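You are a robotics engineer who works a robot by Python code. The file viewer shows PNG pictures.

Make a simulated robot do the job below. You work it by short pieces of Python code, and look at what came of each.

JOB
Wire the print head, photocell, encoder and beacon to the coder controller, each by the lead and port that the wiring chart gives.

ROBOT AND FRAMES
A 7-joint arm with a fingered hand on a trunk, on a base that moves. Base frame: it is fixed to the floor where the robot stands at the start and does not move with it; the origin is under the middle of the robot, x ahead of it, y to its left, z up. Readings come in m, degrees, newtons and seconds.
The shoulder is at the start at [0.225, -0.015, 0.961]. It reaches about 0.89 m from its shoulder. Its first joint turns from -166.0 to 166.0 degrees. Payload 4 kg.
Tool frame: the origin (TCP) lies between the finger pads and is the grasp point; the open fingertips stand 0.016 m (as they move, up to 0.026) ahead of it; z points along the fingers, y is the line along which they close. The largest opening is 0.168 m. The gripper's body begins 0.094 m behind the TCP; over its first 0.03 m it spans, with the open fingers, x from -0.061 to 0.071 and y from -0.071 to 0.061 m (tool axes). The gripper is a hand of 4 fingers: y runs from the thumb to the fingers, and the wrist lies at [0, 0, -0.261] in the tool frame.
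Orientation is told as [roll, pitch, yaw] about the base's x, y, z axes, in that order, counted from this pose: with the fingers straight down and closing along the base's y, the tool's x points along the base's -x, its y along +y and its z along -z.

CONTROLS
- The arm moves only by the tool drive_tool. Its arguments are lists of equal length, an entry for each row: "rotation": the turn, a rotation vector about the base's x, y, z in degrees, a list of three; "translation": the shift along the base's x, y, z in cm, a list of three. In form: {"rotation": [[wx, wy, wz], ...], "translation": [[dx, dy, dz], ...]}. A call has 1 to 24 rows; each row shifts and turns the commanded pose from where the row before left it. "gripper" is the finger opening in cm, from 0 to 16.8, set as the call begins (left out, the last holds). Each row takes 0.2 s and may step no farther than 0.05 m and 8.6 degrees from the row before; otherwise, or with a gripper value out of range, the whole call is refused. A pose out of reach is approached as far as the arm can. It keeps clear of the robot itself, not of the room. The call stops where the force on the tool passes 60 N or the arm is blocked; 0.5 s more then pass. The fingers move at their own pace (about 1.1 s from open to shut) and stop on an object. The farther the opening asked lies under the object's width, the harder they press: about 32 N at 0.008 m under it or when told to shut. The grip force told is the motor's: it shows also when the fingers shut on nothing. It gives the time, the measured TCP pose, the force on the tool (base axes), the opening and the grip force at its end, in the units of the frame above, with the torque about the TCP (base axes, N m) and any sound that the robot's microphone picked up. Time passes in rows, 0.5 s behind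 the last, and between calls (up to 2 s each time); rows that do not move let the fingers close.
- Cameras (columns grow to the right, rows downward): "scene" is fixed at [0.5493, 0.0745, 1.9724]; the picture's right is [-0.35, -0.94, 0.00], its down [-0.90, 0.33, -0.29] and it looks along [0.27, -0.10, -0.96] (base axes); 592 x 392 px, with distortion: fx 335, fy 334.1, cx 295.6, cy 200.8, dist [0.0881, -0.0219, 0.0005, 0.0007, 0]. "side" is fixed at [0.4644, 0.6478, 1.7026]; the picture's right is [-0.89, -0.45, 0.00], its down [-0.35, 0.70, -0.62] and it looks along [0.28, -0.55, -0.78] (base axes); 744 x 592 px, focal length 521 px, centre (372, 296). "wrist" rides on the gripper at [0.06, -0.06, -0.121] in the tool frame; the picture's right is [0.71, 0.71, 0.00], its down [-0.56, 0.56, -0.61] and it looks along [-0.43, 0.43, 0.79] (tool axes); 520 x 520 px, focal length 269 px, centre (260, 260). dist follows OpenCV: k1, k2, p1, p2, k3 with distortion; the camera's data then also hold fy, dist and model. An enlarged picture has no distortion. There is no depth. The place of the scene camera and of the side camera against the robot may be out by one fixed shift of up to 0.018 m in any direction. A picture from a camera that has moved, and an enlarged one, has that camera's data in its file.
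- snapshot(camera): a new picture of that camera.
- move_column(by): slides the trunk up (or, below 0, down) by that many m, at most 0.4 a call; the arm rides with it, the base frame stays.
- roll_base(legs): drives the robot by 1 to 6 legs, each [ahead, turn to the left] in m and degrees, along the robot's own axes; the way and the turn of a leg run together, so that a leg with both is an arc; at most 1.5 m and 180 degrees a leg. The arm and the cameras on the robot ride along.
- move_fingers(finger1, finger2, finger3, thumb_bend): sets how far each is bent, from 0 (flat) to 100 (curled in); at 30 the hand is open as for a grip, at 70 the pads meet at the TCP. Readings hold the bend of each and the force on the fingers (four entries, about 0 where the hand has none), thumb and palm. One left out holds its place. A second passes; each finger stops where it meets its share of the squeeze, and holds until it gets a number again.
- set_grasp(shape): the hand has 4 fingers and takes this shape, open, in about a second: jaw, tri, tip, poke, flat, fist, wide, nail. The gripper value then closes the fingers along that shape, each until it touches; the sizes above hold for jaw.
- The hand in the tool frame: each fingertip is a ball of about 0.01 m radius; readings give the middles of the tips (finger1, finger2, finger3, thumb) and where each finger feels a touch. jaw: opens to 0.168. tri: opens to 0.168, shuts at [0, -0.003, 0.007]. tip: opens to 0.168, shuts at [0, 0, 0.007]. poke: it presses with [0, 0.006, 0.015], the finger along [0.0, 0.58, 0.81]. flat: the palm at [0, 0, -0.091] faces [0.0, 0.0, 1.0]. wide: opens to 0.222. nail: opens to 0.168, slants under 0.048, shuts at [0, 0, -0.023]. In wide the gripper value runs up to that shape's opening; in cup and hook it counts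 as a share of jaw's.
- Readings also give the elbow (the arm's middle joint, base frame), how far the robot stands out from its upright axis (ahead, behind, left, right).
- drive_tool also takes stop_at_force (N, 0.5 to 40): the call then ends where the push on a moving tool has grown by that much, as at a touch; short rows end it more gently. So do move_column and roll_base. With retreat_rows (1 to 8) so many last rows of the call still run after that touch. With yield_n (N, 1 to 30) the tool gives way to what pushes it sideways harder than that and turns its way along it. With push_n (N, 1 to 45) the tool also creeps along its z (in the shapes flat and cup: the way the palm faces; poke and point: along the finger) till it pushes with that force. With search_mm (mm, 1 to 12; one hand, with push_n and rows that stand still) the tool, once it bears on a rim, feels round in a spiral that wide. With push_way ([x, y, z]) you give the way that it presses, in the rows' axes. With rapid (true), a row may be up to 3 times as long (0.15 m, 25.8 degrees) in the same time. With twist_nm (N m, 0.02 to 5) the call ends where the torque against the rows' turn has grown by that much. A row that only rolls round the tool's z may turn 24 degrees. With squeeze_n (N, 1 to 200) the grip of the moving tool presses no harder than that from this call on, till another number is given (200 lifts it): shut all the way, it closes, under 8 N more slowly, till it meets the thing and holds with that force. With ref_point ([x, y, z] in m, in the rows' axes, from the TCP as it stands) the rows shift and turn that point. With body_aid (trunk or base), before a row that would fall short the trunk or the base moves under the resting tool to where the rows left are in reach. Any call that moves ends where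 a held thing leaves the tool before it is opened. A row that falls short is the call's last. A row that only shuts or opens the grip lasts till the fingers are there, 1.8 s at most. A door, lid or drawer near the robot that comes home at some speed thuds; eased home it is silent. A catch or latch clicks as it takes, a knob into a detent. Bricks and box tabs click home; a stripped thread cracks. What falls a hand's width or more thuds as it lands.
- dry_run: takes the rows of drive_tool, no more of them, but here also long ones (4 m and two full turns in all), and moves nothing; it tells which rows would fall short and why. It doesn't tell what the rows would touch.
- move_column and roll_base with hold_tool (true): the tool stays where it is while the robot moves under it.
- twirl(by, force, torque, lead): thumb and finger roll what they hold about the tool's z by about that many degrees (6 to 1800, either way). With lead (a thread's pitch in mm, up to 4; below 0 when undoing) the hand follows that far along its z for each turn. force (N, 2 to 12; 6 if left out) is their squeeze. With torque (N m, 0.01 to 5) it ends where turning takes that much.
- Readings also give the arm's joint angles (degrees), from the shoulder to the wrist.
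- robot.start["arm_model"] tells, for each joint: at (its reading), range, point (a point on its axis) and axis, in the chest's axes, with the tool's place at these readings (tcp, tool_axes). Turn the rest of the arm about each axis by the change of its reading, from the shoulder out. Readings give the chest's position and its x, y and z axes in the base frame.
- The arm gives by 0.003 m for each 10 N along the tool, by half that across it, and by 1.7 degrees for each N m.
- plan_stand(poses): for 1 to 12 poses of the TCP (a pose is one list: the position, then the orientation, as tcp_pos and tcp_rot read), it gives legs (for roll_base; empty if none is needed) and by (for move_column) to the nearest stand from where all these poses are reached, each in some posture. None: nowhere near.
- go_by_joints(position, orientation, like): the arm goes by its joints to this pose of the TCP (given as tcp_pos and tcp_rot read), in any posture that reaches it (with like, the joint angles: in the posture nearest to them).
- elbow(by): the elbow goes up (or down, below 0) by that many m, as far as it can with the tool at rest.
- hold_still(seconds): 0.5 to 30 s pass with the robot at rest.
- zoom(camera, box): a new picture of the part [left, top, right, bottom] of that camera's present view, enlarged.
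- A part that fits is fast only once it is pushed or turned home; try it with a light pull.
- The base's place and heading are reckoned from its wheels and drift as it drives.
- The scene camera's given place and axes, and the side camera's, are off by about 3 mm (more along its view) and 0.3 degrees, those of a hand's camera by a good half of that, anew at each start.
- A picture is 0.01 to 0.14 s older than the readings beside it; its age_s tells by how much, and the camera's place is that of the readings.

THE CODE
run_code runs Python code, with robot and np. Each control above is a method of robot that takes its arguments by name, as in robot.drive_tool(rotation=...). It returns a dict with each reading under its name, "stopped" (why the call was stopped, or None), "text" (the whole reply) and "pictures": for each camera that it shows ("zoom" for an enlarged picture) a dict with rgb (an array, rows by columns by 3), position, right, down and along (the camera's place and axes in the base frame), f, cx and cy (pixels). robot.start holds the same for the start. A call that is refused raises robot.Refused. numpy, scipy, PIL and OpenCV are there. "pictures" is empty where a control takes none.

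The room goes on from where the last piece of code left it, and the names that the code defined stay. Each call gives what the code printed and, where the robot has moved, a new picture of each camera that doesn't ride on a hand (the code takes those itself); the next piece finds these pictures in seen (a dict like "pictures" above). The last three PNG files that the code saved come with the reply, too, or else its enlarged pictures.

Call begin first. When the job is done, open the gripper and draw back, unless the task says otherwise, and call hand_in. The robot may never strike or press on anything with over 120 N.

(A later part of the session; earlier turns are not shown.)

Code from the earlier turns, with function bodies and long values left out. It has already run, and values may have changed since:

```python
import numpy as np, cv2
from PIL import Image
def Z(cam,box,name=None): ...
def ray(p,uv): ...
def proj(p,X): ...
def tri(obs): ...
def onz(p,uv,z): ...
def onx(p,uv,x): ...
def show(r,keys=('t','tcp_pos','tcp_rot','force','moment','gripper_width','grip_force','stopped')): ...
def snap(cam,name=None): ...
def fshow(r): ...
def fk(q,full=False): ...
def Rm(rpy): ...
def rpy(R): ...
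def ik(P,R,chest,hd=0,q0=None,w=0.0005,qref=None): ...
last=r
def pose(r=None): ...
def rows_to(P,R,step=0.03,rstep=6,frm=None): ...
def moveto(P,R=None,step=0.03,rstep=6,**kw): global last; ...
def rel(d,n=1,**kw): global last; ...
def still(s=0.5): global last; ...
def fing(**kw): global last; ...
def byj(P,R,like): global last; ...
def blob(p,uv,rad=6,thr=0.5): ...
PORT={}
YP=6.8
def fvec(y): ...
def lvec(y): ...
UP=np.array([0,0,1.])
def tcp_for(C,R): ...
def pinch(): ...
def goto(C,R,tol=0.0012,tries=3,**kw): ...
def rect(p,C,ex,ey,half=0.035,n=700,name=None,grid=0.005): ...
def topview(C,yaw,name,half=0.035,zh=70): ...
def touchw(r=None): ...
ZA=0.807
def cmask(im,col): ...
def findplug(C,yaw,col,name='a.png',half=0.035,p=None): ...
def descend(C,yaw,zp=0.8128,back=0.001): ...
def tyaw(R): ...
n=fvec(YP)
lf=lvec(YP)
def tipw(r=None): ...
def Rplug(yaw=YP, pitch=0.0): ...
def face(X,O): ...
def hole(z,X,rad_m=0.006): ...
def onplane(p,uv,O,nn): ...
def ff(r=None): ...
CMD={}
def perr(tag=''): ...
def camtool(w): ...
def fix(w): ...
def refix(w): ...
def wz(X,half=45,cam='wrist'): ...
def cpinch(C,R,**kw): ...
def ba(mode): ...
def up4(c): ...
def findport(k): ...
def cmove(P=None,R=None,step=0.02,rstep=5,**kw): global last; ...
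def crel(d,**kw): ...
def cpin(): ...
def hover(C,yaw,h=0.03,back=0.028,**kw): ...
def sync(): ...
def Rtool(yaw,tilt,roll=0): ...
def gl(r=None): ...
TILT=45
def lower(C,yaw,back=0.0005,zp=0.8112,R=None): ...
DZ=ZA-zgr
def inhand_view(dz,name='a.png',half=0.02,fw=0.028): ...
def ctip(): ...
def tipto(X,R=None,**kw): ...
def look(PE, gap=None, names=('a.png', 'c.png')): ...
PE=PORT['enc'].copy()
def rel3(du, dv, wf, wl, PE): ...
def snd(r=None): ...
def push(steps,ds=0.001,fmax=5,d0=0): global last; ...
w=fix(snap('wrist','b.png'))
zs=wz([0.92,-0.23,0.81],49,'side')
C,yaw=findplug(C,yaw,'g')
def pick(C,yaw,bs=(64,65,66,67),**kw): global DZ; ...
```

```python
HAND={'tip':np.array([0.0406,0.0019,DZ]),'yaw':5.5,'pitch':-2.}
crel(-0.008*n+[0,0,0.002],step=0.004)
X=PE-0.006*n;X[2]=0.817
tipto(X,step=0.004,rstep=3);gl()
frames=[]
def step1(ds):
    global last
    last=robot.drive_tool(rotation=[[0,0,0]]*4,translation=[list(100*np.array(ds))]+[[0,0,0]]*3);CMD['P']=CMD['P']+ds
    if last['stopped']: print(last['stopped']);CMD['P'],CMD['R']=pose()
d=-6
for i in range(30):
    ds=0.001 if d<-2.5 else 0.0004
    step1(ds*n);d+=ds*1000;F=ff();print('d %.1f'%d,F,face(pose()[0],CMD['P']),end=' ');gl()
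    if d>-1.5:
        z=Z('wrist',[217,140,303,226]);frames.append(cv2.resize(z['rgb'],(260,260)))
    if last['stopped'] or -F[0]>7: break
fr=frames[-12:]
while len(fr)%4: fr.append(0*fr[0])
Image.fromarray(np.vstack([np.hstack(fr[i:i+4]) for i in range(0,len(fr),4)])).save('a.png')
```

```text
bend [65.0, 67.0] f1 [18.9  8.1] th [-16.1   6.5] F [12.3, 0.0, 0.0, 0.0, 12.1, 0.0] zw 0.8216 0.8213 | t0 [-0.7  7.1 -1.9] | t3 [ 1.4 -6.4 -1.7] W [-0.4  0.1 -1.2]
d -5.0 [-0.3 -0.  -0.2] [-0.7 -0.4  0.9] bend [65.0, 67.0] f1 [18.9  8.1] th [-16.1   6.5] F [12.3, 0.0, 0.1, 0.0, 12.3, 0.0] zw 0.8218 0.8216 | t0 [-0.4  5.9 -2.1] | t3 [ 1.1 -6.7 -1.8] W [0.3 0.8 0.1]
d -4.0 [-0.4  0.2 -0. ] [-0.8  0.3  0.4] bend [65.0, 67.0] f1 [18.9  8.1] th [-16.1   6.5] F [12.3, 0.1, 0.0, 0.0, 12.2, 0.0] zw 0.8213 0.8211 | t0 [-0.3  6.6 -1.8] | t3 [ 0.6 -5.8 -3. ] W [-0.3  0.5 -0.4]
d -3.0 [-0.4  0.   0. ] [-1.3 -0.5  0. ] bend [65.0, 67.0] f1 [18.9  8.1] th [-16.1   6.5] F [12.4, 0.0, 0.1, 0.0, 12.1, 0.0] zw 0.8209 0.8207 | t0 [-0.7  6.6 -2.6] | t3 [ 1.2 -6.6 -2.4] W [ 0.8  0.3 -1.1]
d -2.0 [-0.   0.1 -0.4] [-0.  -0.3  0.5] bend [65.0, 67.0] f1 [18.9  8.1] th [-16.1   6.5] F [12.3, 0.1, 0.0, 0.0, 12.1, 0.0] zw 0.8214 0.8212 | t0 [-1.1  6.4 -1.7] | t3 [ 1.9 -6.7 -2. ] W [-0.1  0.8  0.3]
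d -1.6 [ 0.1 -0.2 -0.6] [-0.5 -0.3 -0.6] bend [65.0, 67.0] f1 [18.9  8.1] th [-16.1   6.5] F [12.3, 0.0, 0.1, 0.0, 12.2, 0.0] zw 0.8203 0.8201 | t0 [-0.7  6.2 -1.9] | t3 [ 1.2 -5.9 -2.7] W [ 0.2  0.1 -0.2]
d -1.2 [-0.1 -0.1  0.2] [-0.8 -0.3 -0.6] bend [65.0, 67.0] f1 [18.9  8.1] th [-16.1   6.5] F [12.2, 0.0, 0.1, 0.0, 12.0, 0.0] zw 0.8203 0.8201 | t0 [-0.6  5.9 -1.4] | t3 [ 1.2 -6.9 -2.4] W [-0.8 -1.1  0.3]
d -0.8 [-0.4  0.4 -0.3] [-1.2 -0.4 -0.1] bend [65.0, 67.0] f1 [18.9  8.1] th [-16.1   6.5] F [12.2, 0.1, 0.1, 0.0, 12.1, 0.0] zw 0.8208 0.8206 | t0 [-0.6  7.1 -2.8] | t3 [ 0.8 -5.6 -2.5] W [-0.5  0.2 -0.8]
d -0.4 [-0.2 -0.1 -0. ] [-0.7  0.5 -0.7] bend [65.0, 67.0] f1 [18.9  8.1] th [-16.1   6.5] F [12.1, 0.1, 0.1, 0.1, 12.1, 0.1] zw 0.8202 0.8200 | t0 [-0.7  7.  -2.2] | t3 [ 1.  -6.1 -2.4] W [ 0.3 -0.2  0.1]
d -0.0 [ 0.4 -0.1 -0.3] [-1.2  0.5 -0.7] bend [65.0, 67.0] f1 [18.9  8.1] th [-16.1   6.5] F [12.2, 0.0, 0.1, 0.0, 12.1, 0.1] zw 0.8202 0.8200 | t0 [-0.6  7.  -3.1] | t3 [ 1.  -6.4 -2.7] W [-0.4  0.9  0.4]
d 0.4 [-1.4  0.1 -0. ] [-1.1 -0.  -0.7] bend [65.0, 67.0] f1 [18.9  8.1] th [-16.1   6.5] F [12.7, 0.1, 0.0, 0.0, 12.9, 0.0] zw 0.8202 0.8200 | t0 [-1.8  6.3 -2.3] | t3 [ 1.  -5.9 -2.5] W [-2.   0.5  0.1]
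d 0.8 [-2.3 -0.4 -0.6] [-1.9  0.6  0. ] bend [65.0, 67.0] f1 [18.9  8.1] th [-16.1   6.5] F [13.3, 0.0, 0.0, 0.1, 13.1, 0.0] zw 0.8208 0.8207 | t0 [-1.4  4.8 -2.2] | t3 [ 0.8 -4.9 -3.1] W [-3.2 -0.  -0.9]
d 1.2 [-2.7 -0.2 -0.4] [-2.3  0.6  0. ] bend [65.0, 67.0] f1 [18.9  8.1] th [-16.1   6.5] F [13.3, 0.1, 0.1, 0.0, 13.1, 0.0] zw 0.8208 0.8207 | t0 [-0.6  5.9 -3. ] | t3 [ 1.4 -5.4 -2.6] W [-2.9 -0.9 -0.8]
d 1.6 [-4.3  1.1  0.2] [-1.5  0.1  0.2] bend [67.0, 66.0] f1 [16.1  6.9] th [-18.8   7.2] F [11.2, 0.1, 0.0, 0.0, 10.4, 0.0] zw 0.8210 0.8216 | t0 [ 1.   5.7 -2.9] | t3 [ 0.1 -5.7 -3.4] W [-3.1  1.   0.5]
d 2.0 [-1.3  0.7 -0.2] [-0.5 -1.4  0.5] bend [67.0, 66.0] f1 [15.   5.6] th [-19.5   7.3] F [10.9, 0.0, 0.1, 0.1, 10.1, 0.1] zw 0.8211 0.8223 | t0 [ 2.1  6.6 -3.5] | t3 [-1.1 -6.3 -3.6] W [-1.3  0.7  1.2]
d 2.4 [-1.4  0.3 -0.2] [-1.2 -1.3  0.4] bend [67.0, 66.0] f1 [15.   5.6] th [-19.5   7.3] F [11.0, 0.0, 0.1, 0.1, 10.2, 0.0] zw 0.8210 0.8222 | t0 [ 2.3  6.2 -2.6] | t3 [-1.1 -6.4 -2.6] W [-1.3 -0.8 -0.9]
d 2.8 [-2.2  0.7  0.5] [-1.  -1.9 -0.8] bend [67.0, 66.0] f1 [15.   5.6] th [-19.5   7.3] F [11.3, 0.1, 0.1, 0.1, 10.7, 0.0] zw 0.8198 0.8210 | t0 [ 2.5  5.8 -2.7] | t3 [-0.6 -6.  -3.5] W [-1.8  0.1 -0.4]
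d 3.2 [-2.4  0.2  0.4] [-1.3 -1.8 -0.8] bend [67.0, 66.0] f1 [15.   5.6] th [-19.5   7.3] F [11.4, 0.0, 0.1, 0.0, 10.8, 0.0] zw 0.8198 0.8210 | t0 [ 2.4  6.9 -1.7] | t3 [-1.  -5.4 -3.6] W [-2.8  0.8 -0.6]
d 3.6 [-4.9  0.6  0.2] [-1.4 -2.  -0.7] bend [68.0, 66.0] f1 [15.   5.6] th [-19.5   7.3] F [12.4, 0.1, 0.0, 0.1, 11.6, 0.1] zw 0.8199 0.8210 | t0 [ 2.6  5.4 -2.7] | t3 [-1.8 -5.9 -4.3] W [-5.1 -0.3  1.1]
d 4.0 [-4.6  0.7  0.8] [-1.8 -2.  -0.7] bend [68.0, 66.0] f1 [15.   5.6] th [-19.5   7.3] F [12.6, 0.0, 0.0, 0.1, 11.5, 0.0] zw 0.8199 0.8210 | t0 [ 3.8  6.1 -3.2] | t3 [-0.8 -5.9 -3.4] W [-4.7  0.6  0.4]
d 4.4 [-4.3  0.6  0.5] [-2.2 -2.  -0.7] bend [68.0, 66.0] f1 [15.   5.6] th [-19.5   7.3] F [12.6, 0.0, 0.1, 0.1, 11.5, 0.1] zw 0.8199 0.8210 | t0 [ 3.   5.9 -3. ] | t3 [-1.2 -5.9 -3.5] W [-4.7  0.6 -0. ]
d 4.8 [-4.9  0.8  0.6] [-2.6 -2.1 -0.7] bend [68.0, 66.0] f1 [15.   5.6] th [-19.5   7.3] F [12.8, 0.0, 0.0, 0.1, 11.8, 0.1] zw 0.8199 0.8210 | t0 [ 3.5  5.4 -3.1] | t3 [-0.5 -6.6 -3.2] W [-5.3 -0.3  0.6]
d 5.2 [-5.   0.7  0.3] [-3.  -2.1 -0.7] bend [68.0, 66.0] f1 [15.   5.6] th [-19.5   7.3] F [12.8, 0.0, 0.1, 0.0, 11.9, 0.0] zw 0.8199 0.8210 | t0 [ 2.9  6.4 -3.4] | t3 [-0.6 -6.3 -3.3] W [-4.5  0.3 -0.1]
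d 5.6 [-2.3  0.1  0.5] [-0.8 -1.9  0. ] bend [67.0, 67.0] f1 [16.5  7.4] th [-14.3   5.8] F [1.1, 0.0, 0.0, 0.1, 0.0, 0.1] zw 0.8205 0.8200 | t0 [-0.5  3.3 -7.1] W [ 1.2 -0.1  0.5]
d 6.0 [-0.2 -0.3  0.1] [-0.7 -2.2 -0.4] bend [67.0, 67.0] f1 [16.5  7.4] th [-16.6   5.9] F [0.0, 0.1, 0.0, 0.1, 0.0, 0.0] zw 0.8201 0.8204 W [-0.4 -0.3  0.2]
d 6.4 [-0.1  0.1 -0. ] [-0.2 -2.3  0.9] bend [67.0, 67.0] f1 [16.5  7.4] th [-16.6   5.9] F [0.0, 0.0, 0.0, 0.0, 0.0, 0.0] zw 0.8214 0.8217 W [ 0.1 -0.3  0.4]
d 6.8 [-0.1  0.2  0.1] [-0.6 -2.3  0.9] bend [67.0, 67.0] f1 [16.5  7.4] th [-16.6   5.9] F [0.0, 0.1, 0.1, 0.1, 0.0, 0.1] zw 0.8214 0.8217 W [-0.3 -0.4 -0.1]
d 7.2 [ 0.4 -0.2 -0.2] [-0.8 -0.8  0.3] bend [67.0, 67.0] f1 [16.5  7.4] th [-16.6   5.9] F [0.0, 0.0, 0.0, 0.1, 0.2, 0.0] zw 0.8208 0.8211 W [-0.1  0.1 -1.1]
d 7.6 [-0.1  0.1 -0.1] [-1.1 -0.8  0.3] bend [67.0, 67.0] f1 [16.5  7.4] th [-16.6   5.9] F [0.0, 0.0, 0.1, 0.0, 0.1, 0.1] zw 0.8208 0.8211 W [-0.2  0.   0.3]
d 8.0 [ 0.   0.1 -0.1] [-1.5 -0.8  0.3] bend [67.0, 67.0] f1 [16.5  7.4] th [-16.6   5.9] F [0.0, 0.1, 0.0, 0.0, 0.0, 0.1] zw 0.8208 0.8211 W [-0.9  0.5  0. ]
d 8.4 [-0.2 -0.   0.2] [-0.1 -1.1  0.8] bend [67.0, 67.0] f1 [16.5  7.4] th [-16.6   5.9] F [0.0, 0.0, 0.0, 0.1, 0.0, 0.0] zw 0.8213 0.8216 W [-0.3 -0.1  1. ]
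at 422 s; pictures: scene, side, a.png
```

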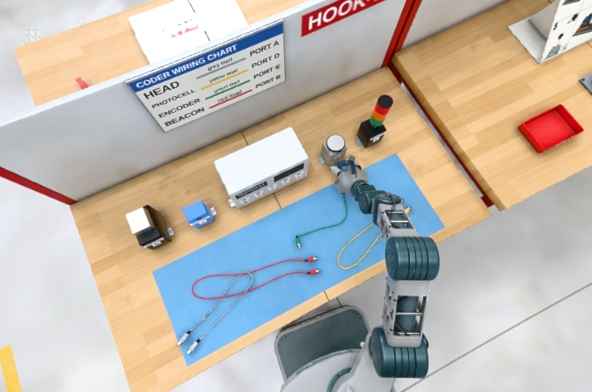

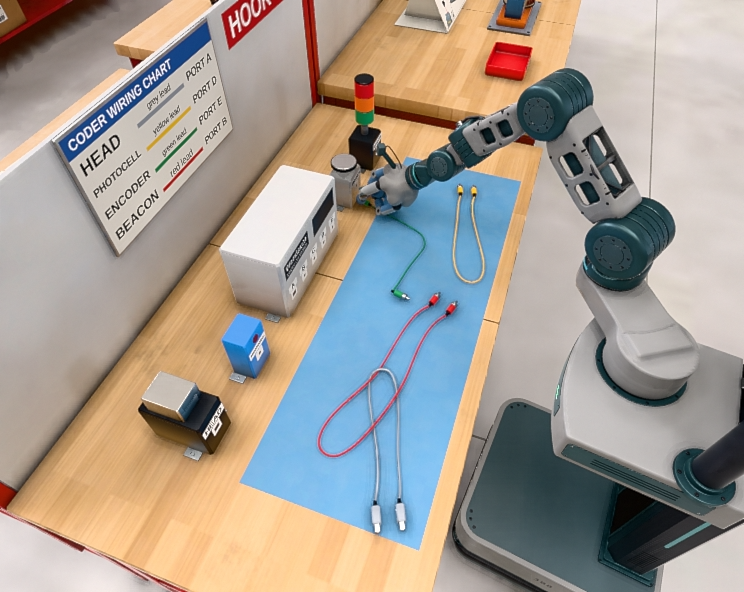

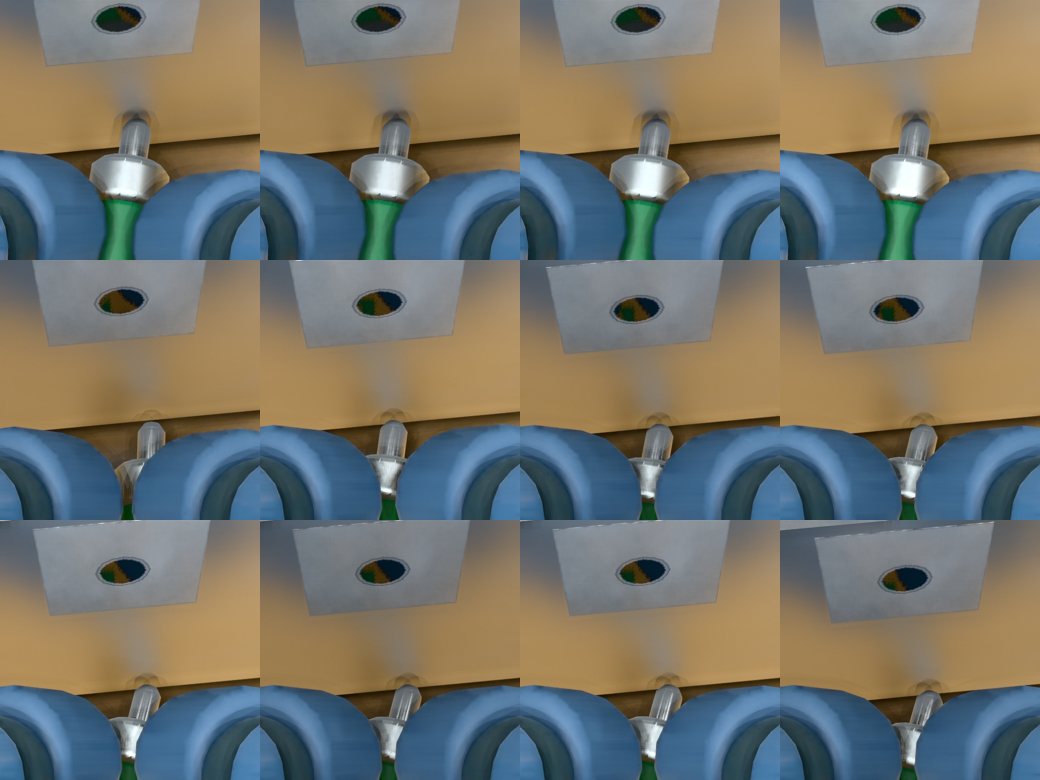

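```python
crel(-0.02*n+[0,0,0.015]);fing(finger1=62,thumb_bend=62);sync();cmove()
C=PE-0.028*n;C[2]=ZA;yaw=YP-10
hover(C,yaw,h=0.03,back=0.02)
C,yaw=findplug(C,yaw,'g');print(C,yaw)
zs=Z('side',[340,170,520,330],'c.png')
```

```text
width 0.0134 len 0.0218 off [0.0039 0.0027] dyaw -17.2
[ 0.9314 -0.2517  0.807 ] -20.45
at 426 s; pictures: scene, side, a.png, c.png
```

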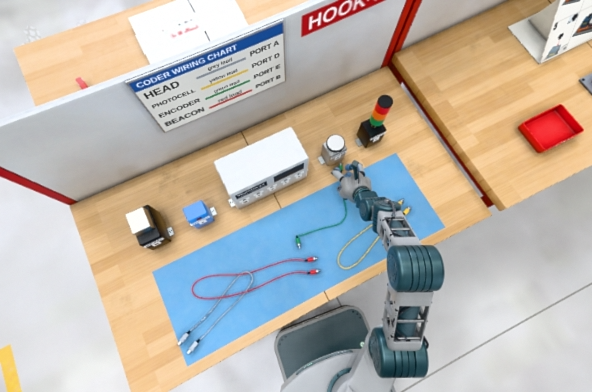

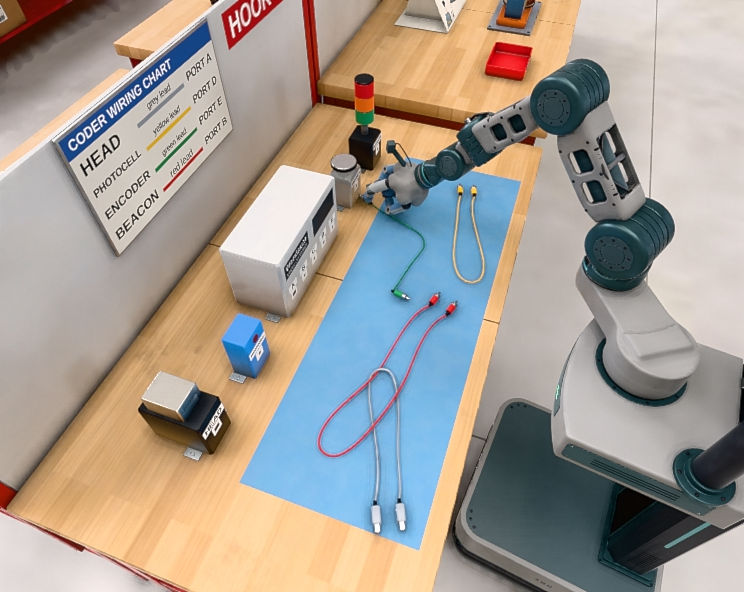

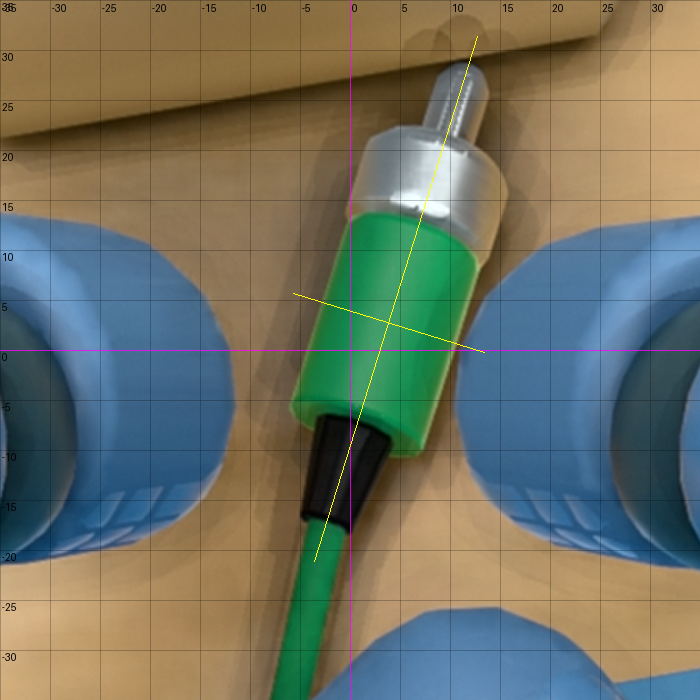

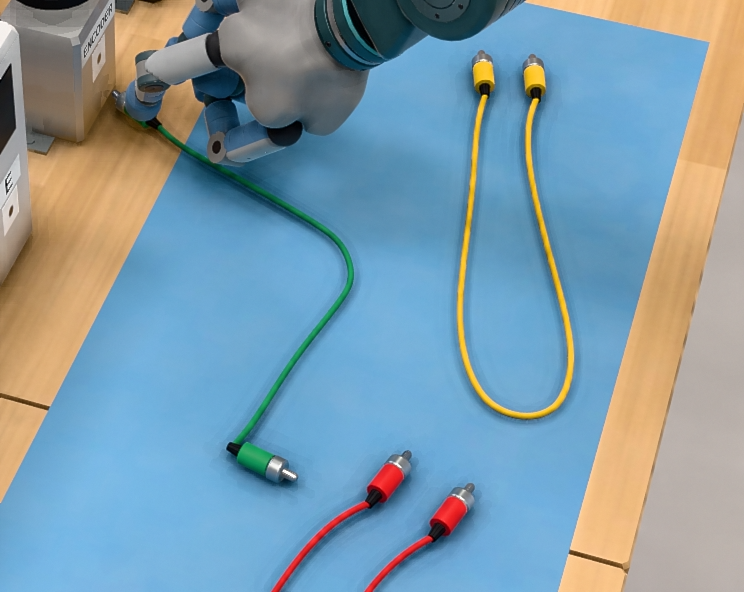

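```python
def sfix(z):
    z=dict(z);k=z['f']/3150;z['cx']=z['cx']-4.5*k;z['cy']=z['cy']-12.5*k;return z
zs=sfix(zs)
A=onz(zs,(476,150),0.802);B=onz(zs,(468,225),0.802);SP=(A+B)/2;sy=np.degrees(np.arctan2(*(B-A)[1::-1]))-90;print(SP,sy)
pick(C,yaw,back=0.001,zp=0.8108)
inhand_view(DZ,'b.png')
crel(-0.02*n+[0,0,0.015],step=0.01)
R=Rtool(sy,40)
for wp,yy in (([0.86,-0.32,0.84],-10),([0.78,-0.33,0.84],10)):
    cpinch(wp,Rtool(yy,42),step=0.015,rstep=4)
cpinch(SP+[0,0,0.035]-0.025*fvec(sy),R,step=0.015,rstep=4);cmove();perr();gl();print(last['joint angles'])
z=wz(SP,75);rect(z,SP,-lvec(sy),fvec(sy),half=0.04,name='a.png')
```

```text
[ 0.7002 -0.2918  0.802 ] 16.767530428216148
offset [ 0.5 -0.4 -1.1] [0.1 0.3 0.8]
bend [62.0, 61.0] f1 [25.6  6.8] th [-26.4   6. ] F [0.1, 0.0, 0.0, 0.0, 0.0, 0.1] zw 0.8143 0.8147 W [-0.4  0.4 -0.5]
bend [64.0, 64.0] f1 [22.4  6.9] th [-21.9   6.3] F [0.0, 0.1, 0.0, 0.1, 0.1, 0.1] zw 0.8122 0.8124 W [ 0.6  0.2 -0.5]
bend [65.0, 65.0] f1 [20.3  6.1] th [-19.2   7.3] F [2.6, 0.0, 0.1, 0.1, 2.5, 0.0] zw 0.8132 0.8119 | t0 [-0.2  8.2 -4. ] | t3 [-0.2 -7.1 -2.3] W [ 0.9 -0.4  1.5]
bend [65.0, 67.0] f1 [19.   8.5] th [-17.9   7.5] F [8.7, 0.1, 0.1, 0.0, 8.6, 0.0] zw 0.8122 0.8117 | t0 [-0.7  5.7 -2.7] | t3 [ 0.8 -7.2 -2.4] W [-0.1 -0.7  5.3]
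bend [65.0, 67.0] f1 [19.   8.5] th [-17.3   7.3] F [12.5, 0.0, 0.1, 0.1, 13.7, 0.1] zw 0.8117 0.8113 | t0 [-0.7  5.8 -1.5] | t3 [-0.  -7.2 -3. ] W [-0.1  1.   4.8]
bend [66.0, 66.0] f1 [17.2  7.6] th [-16.7   6.2] F [11.9, 0.1, 0.1, 0.0, 10.8, 0.1] zw 0.8200 0.8204 | t0 [-0.3  4.9 -2.2] | t3 [ 1.4 -5.5 -2.2] W [0.2 0.3 0.7]
 err [-0.7  1.2  0.4] rot [-0.2 -0.1 -0.2]
bend [66.0, 66.0] f1 [17.2  7.6] th [-16.7   6.2] F [11.1, 0.1, 0.0, 0.1, 10.4, 0.0] zw 0.8362 0.8366 | t0 [-0.3  5.9 -2.2] | t3 [ 0.6 -5.1 -3. ] W [-0.1  0.4 -0.2]
[82.9, -36.3, 24.8, 129.3, -35.1, 4.2, 81.1]
at 443 s; pictures: scene, side, b.png, a.png
```

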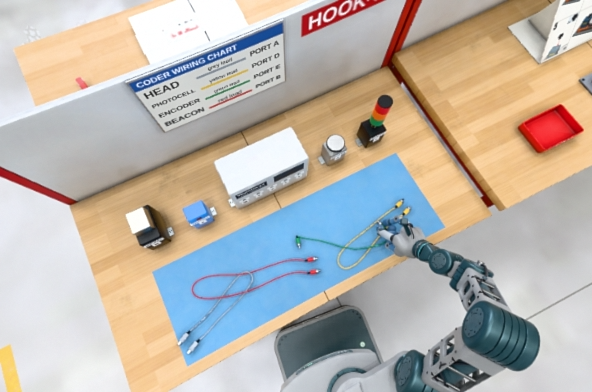

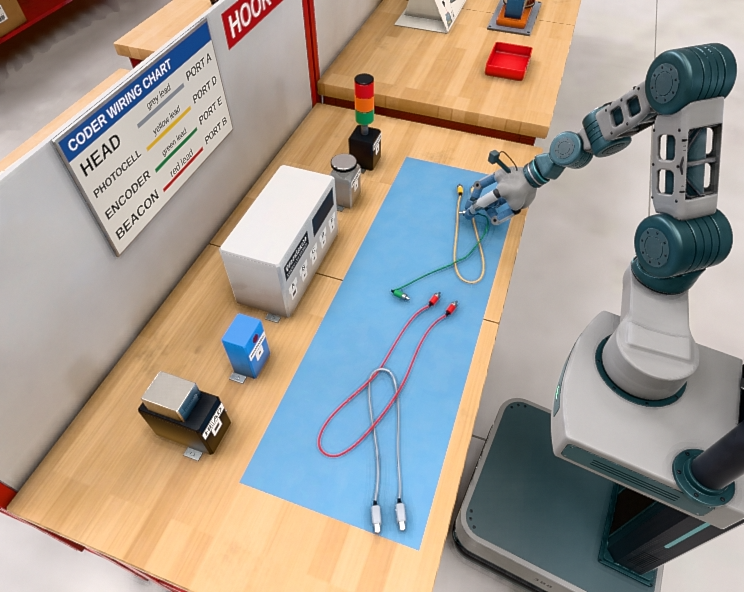

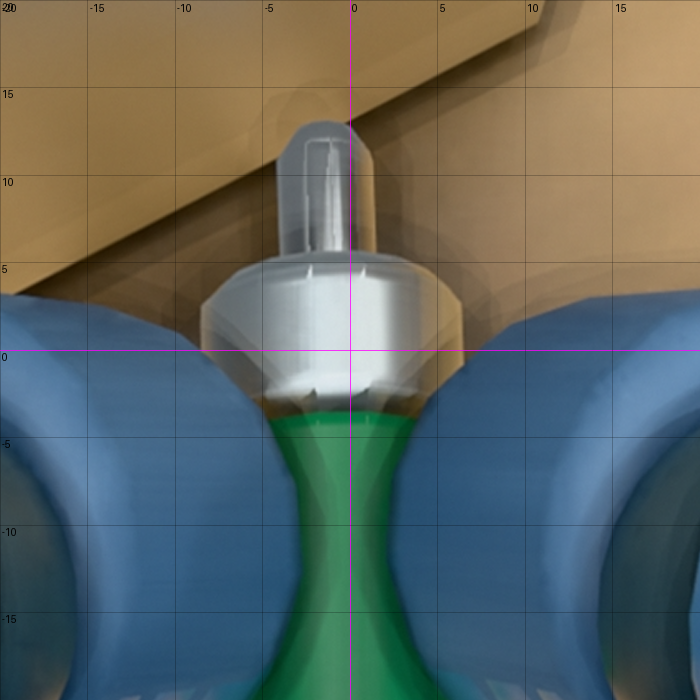

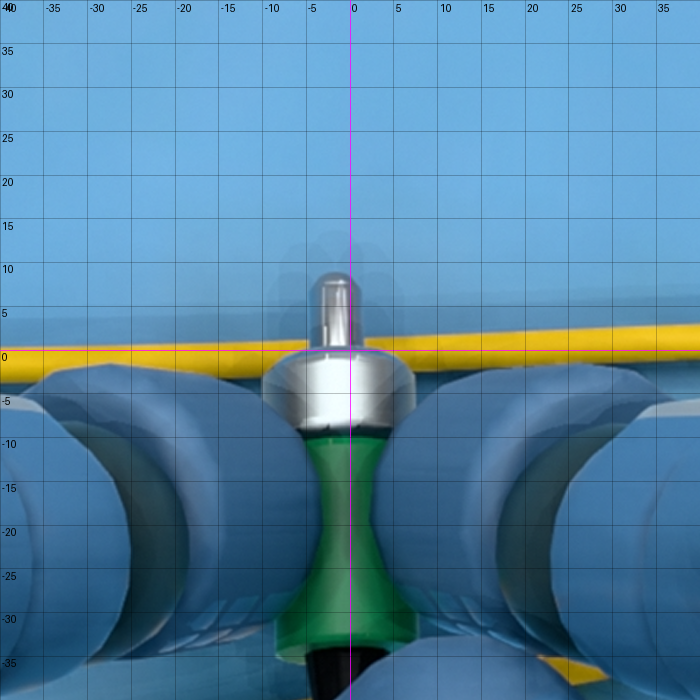

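```python
HAND={'tip':np.array([0.040,0.0014,DZ]),'yaw':2.,'pitch':0.}
SP=SP-0.0005*fvec(sy)
def setdown(SP,sy,ahead=0.003,pitch=-11):
    R=Rtool(sy,TILT+pitch);ax=fvec(sy)*np.cos(np.radians(pitch))+UP*np.sin(np.radians(pitch))
    Cc=SP+ahead*fvec(sy);Cc[2]=0.8105;X=Cc+0.027*ax
    tipto(X+[0,0,0.012],R,step=0.01,rstep=3);tipto(X+[0,0,0.004],R,step=0.003)
    for i in range(8):
        crel([0,0,-0.001]);print(round(ctip()[2]-X[2],4),end=' ');gl()
        if last['force'][2]>1.5 or ctip()[2]<X[2]+0.0003 or last['stopped']: break
    return Cc
Cc=setdown(SP,sy)
z=wz(Cc,75);rect(z,Cc,-lvec(sy),fvec(sy),half=0.04,name='a.png')
fing(finger1=64,thumb_bend=64);gl();still(1);gl()
z=wz(Cc,75);rect(z,Cc,-lvec(sy),fvec(sy),half=0.04,name='b.png')
zs=wz(Cc,35,'side');Image.fromarray(zs['rgb']).save('c.png')
```

```text
0.003 bend [66.0, 66.0] f1 [17.2  7.6] th [-16.7   6.2] F [11.0, 0.1, 0.0, 0.0, 10.2, 0.0] zw 0.8180 0.8188 | t0 [-0.8  6.4 -3.1] | t3 [ 0.8 -5.1 -3.6] W [-0.3 -0.6 -0.8]
0.002 bend [66.0, 66.0] f1 [17.2  7.6] th [-16.7   6.2] F [10.9, 0.0, 0.0, 0.1, 10.4, 0.1] zw 0.8182 0.8190 | t0 [-1.6  5.4 -2.5] | t3 [ 1.2 -4.9 -3.3] W [-0.1  0.5 -0.5]
0.001 bend [66.0, 66.0] f1 [17.2  7.6] th [-16.7   6.2] F [10.9, 0.0, 0.0, 0.0, 10.3, 0.0] zw 0.8165 0.8173 | t0 [-1.9  6.  -3.4] | t3 [ 1.1 -5.9 -2.1] W [-0.5  0.1 -0.6]
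0.0 bend [66.0, 66.0] f1 [17.2  7.6] th [-16.7   6.2] F [11.3, 0.0, 0.0, 0.0, 11.0, 0.0] zw 0.8148 0.8156 | t0 [-1.2  6.4 -3. ] | t3 [ 0.4 -5.9 -3.2] W [-0.9  0.3  0.1]
bend [64.0, 63.0] f1 [21.6  6.8] th [-23.2   6.3] F [0.0, 0.0, 0.1, 0.1, 0.0, 0.1] zw 0.8170 0.8179 W [-0.   0.1 -0.3]
bend [64.0, 63.0] f1 [21.6  6.8] th [-23.2   6.3] F [0.0, 0.0, 0.1, 0.0, 0.0, 0.2] zw 0.8170 0.8179 W [ 0.8 -0.9  0.4]
at 450 s; pictures: scene, side, a.png, b.png, c.png
```

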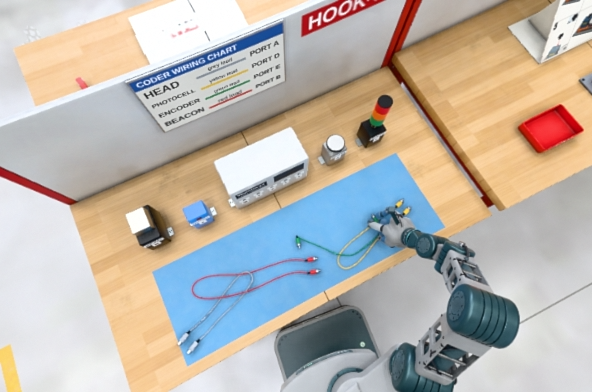

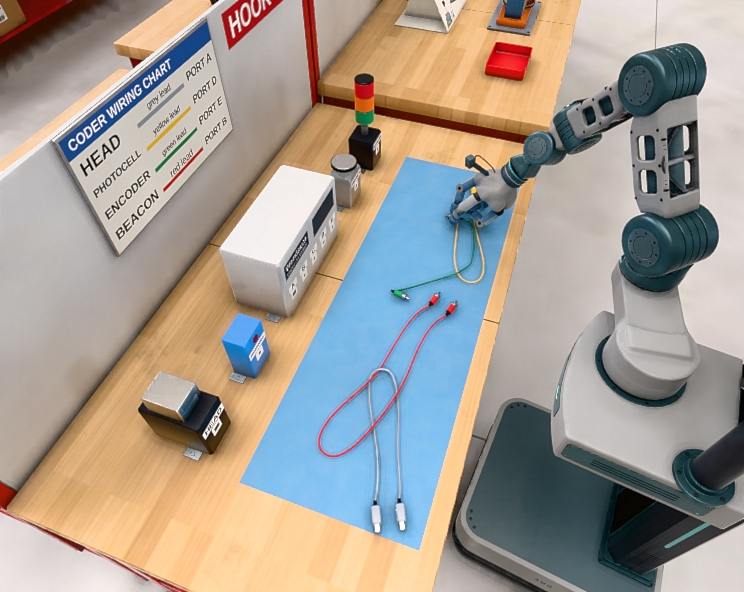

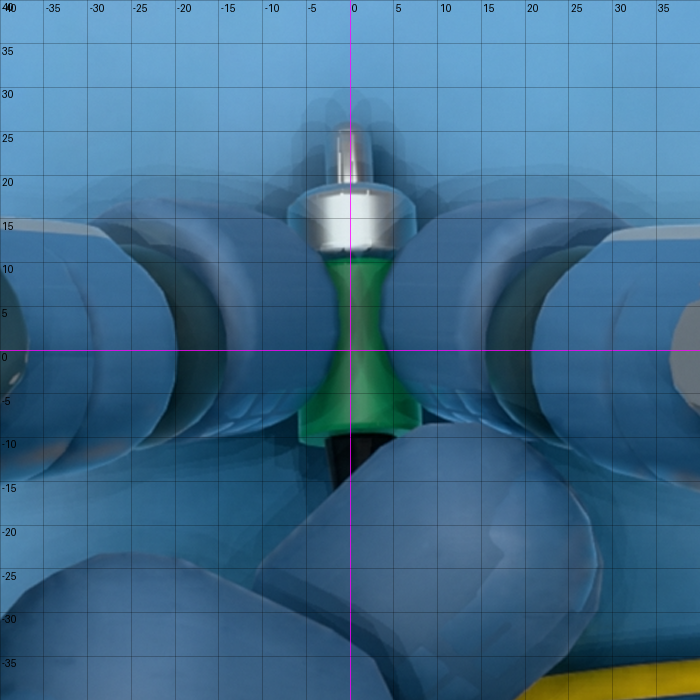

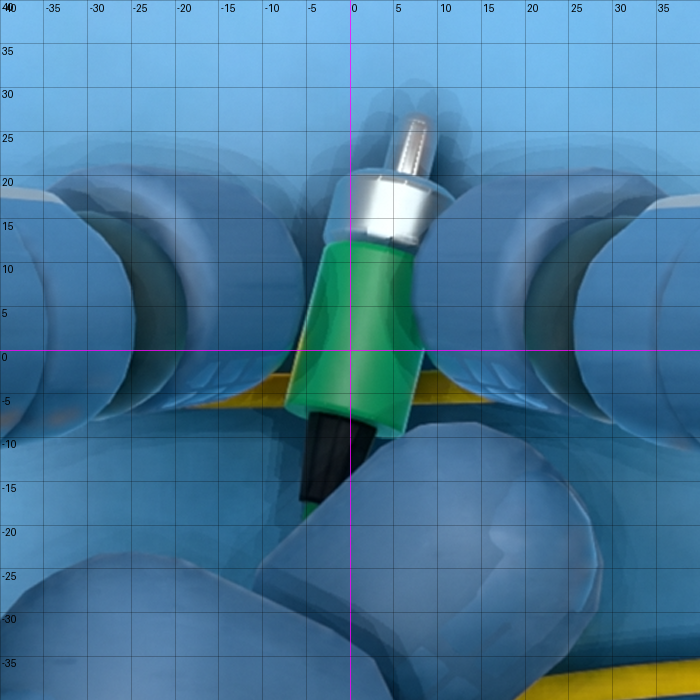

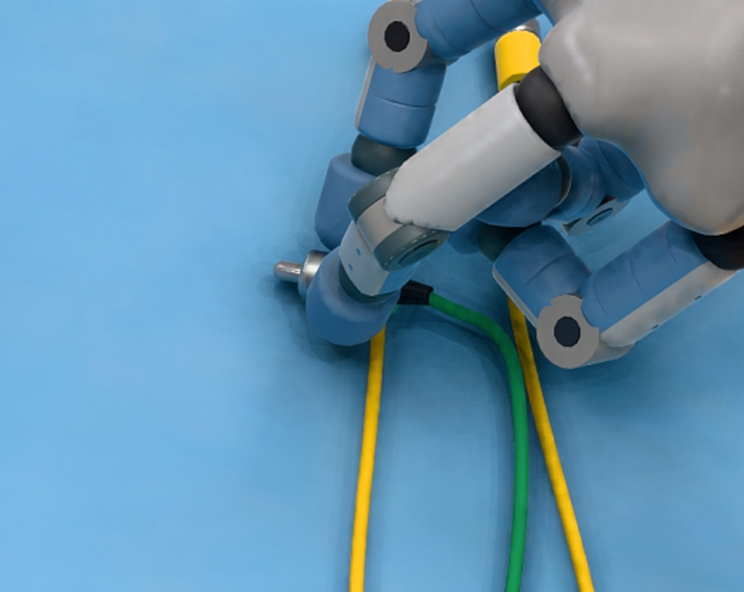

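```python
Cc=Cc+0.0008*-lvec(sy)+0.0023*fvec(sy);y2=sy-13;Cc[2]=0.810
R=Rtool(y2,35)
G=Cc-0.0015*fvec(y2);G[2]=0.8175
cpinch(G,R,step=0.002,rstep=2);gl()
fing(finger1=63,thumb_bend=63)
e=[]
for i in range(4):
    crel([0,0,-0.001]);e.append(pose()[0]-CMD['P'])
print(np.mean(e,0));G[2]=0.8118-np.mean(e,0)[2]
cpinch(G,R,step=0.001);gl()
C2,y3=findplug(Cc,y2,'g');print(C2,y3)
```

```text
bend [64.0, 63.0] f1 [21.6  6.8] th [-23.2   6.3] F [0.1, 0.0, 0.1, 0.0, 0.1, 0.0] zw 0.8188 0.8196 W [-0.3  0.1  0.2]
[ 0.0015 -0.0003 -0.0004]
bend [63.0, 62.0] f1 [23.9  7. ] th [-25.2   6.1] F [0.1, 0.0, 0.0, 0.0, 0.1, 0.1] zw 0.8114 0.8129 W [-0.6  0.1  0.4]
width 0.0144 len 0.0211 off [-0.0007  0.0012] dyaw -14.2
[ 0.7062 -0.2904  0.81  ] -10.482469571783852
at 457 s; pictures: scene, side, a.png
```

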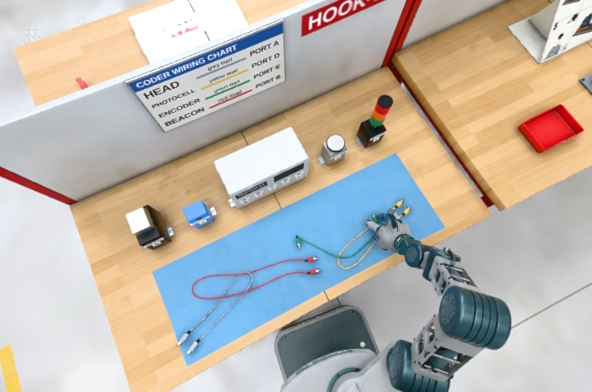

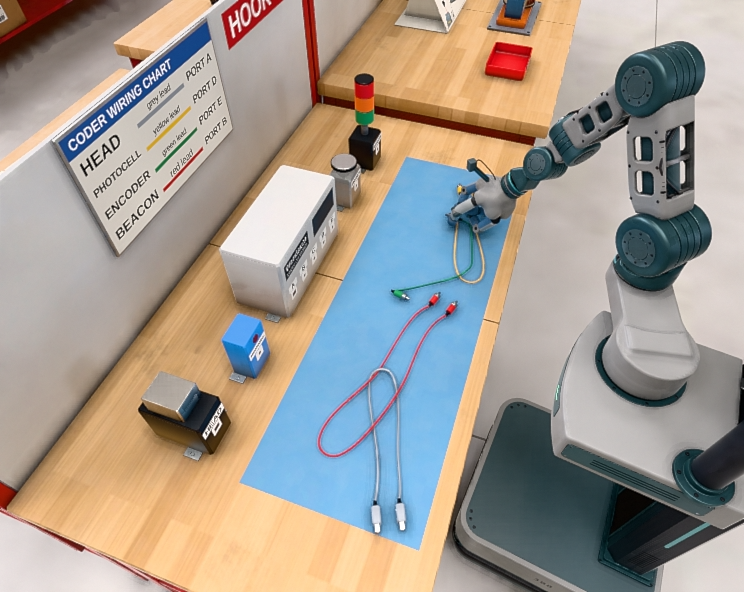

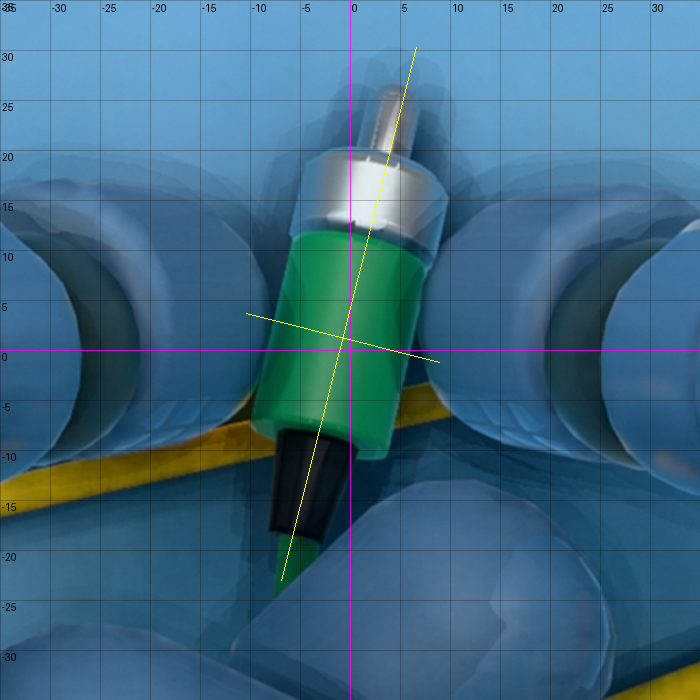

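```python
G=C2-0.001*fvec(y3);G[2]=cpin()[2]
cpinch(G,Rtool(y3,35),step=0.002,rstep=4);gl()
C3,y4=findplug(C2,y3,'g');print(C3,y4)
if abs(y4-y3)<8:
    for b in (64,65,66,67):
        fing(finger1=b,thumb_bend=b);gl()
    z=wz(C3,75);rect(z,C3,-lvec(y3),fvec(y3),half=0.035,name='b.png')
```

```text
bend [63.0, 62.0] f1 [23.9  7. ] th [-25.2   6.1] F [0.1, 0.0, 0.0, 0.0, 0.1, 0.0] zw 0.8128 0.8145 W [-0.9  1.4  0.7]
width 0.0136 len 0.0207 off [-0.0012  0.0018] dyaw 5.0
[ 0.7082 -0.2895  0.81  ] -5.482469571783852
bend [64.0, 63.0] f1 [22.9  6.6] th [-23.3   5.8] F [0.0, 0.0, 0.0, 0.0, 0.0, 0.0] zw 0.8129 0.8137 W [ 0.  -0.8  1.2]
bend [65.0, 65.0] f1 [19.4  6.8] th [-19.6   6.6] F [2.3, 0.0, 0.0, 0.1, 2.0, 0.1] zw 0.8118 0.8122 | t0 [-0.3  8.1 -3. ] | t3 [ 0.6 -6.2 -3.4] W [ 0.3 -1.   1.2]
bend [65.0, 67.0] f1 [20.5  7.8] th [-16.9   7. ] F [8.5, 0.0, 0.0, 0.0, 8.6, 0.0] zw 0.8123 0.8119 | t0 [ 0.6  7.7 -2.9] | t3 [ 1.8 -6.6 -3.1] W [ 0.  -0.3  5. ]
bend [65.0, 67.0] f1 [20.5  7.8] th [-18.3   7.7] F [5.7, 0.0, 0.0, 0.0, 5.3, 0.1] zw 0.8122 0.8116 | t0 [ 0.4  8.6 -3.7] | t3 [ 0.7 -8.1 -2.6] W [-1.2 -0.2  3.8]
at 466 s; pictures: scene, side, a.png, b.png
```

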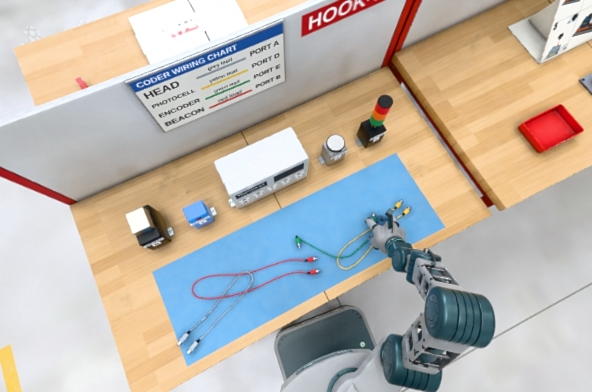

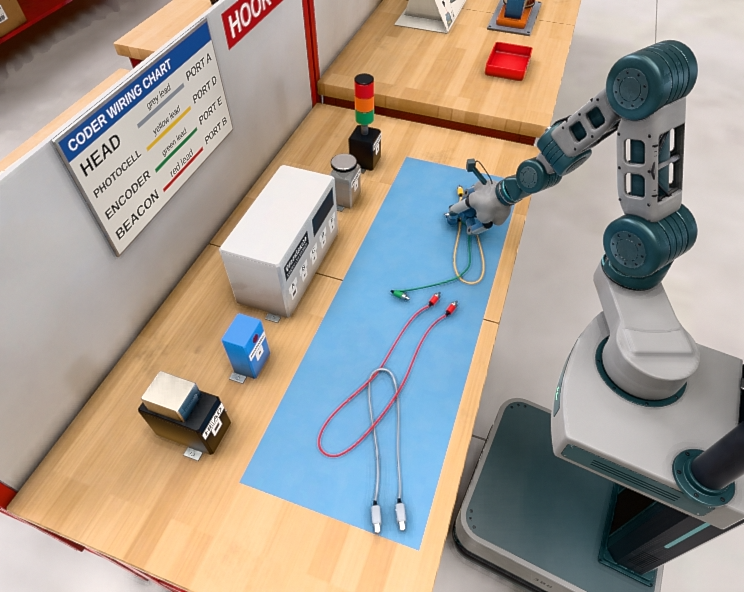

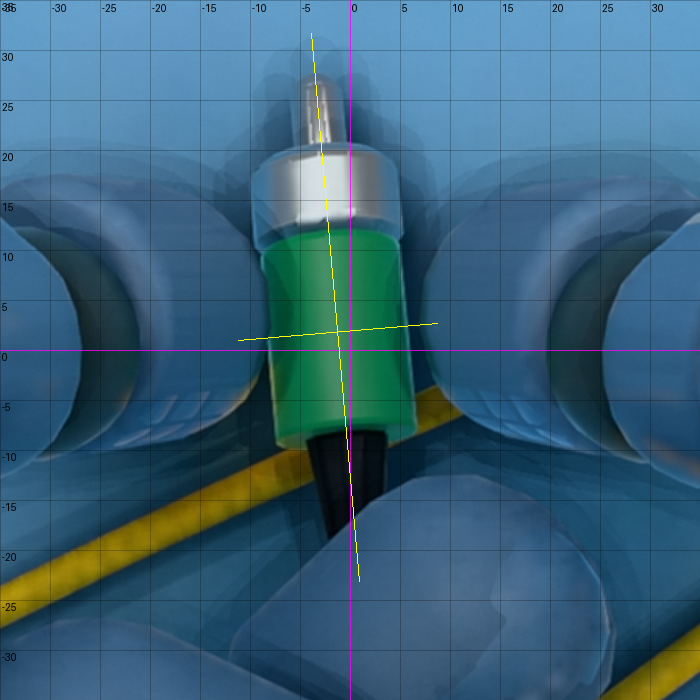

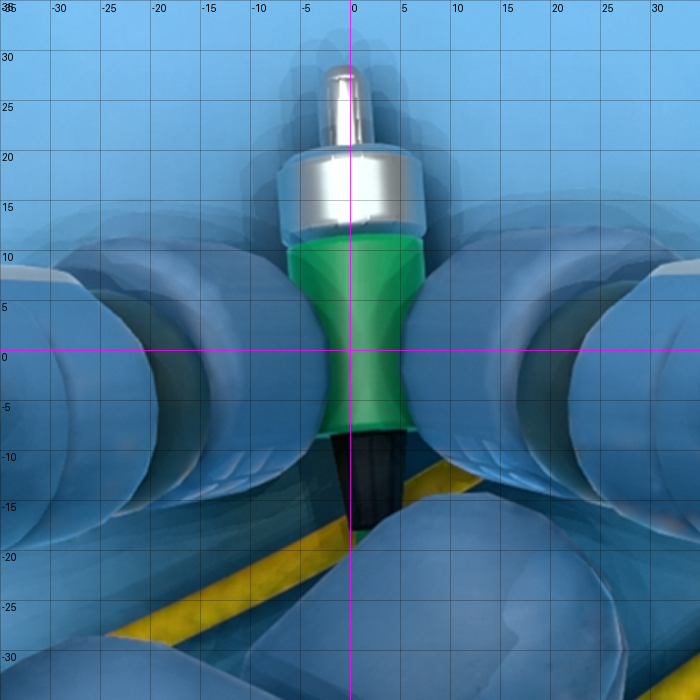

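```python
fing(finger1=62,thumb_bend=62);crel([0,0,0.012],step=0.005)
C=C3.copy();C[2]=ZA;yaw=y4
hover(C,yaw,h=0.03,back=0.02)
C,yaw=findplug(C,yaw,'g');print(C,yaw)
zs=sfix(wz(PORT['bea']+[0.01,0,0.03],49,'side'));Image.fromarray(zs['rgb']).save('b.png')
rect(zs,PORT['bea']+[0,0,0.02],-lf,UP,half=0.05,name='c.png')
```

```text
width 0.0137 len 0.0218 off [-0.001  0.003] dyaw -1.8
[ 0.7112 -0.2888  0.807 ] -7.232469571783852
at 470 s; pictures: scene, side, a.png, b.png, c.png
```

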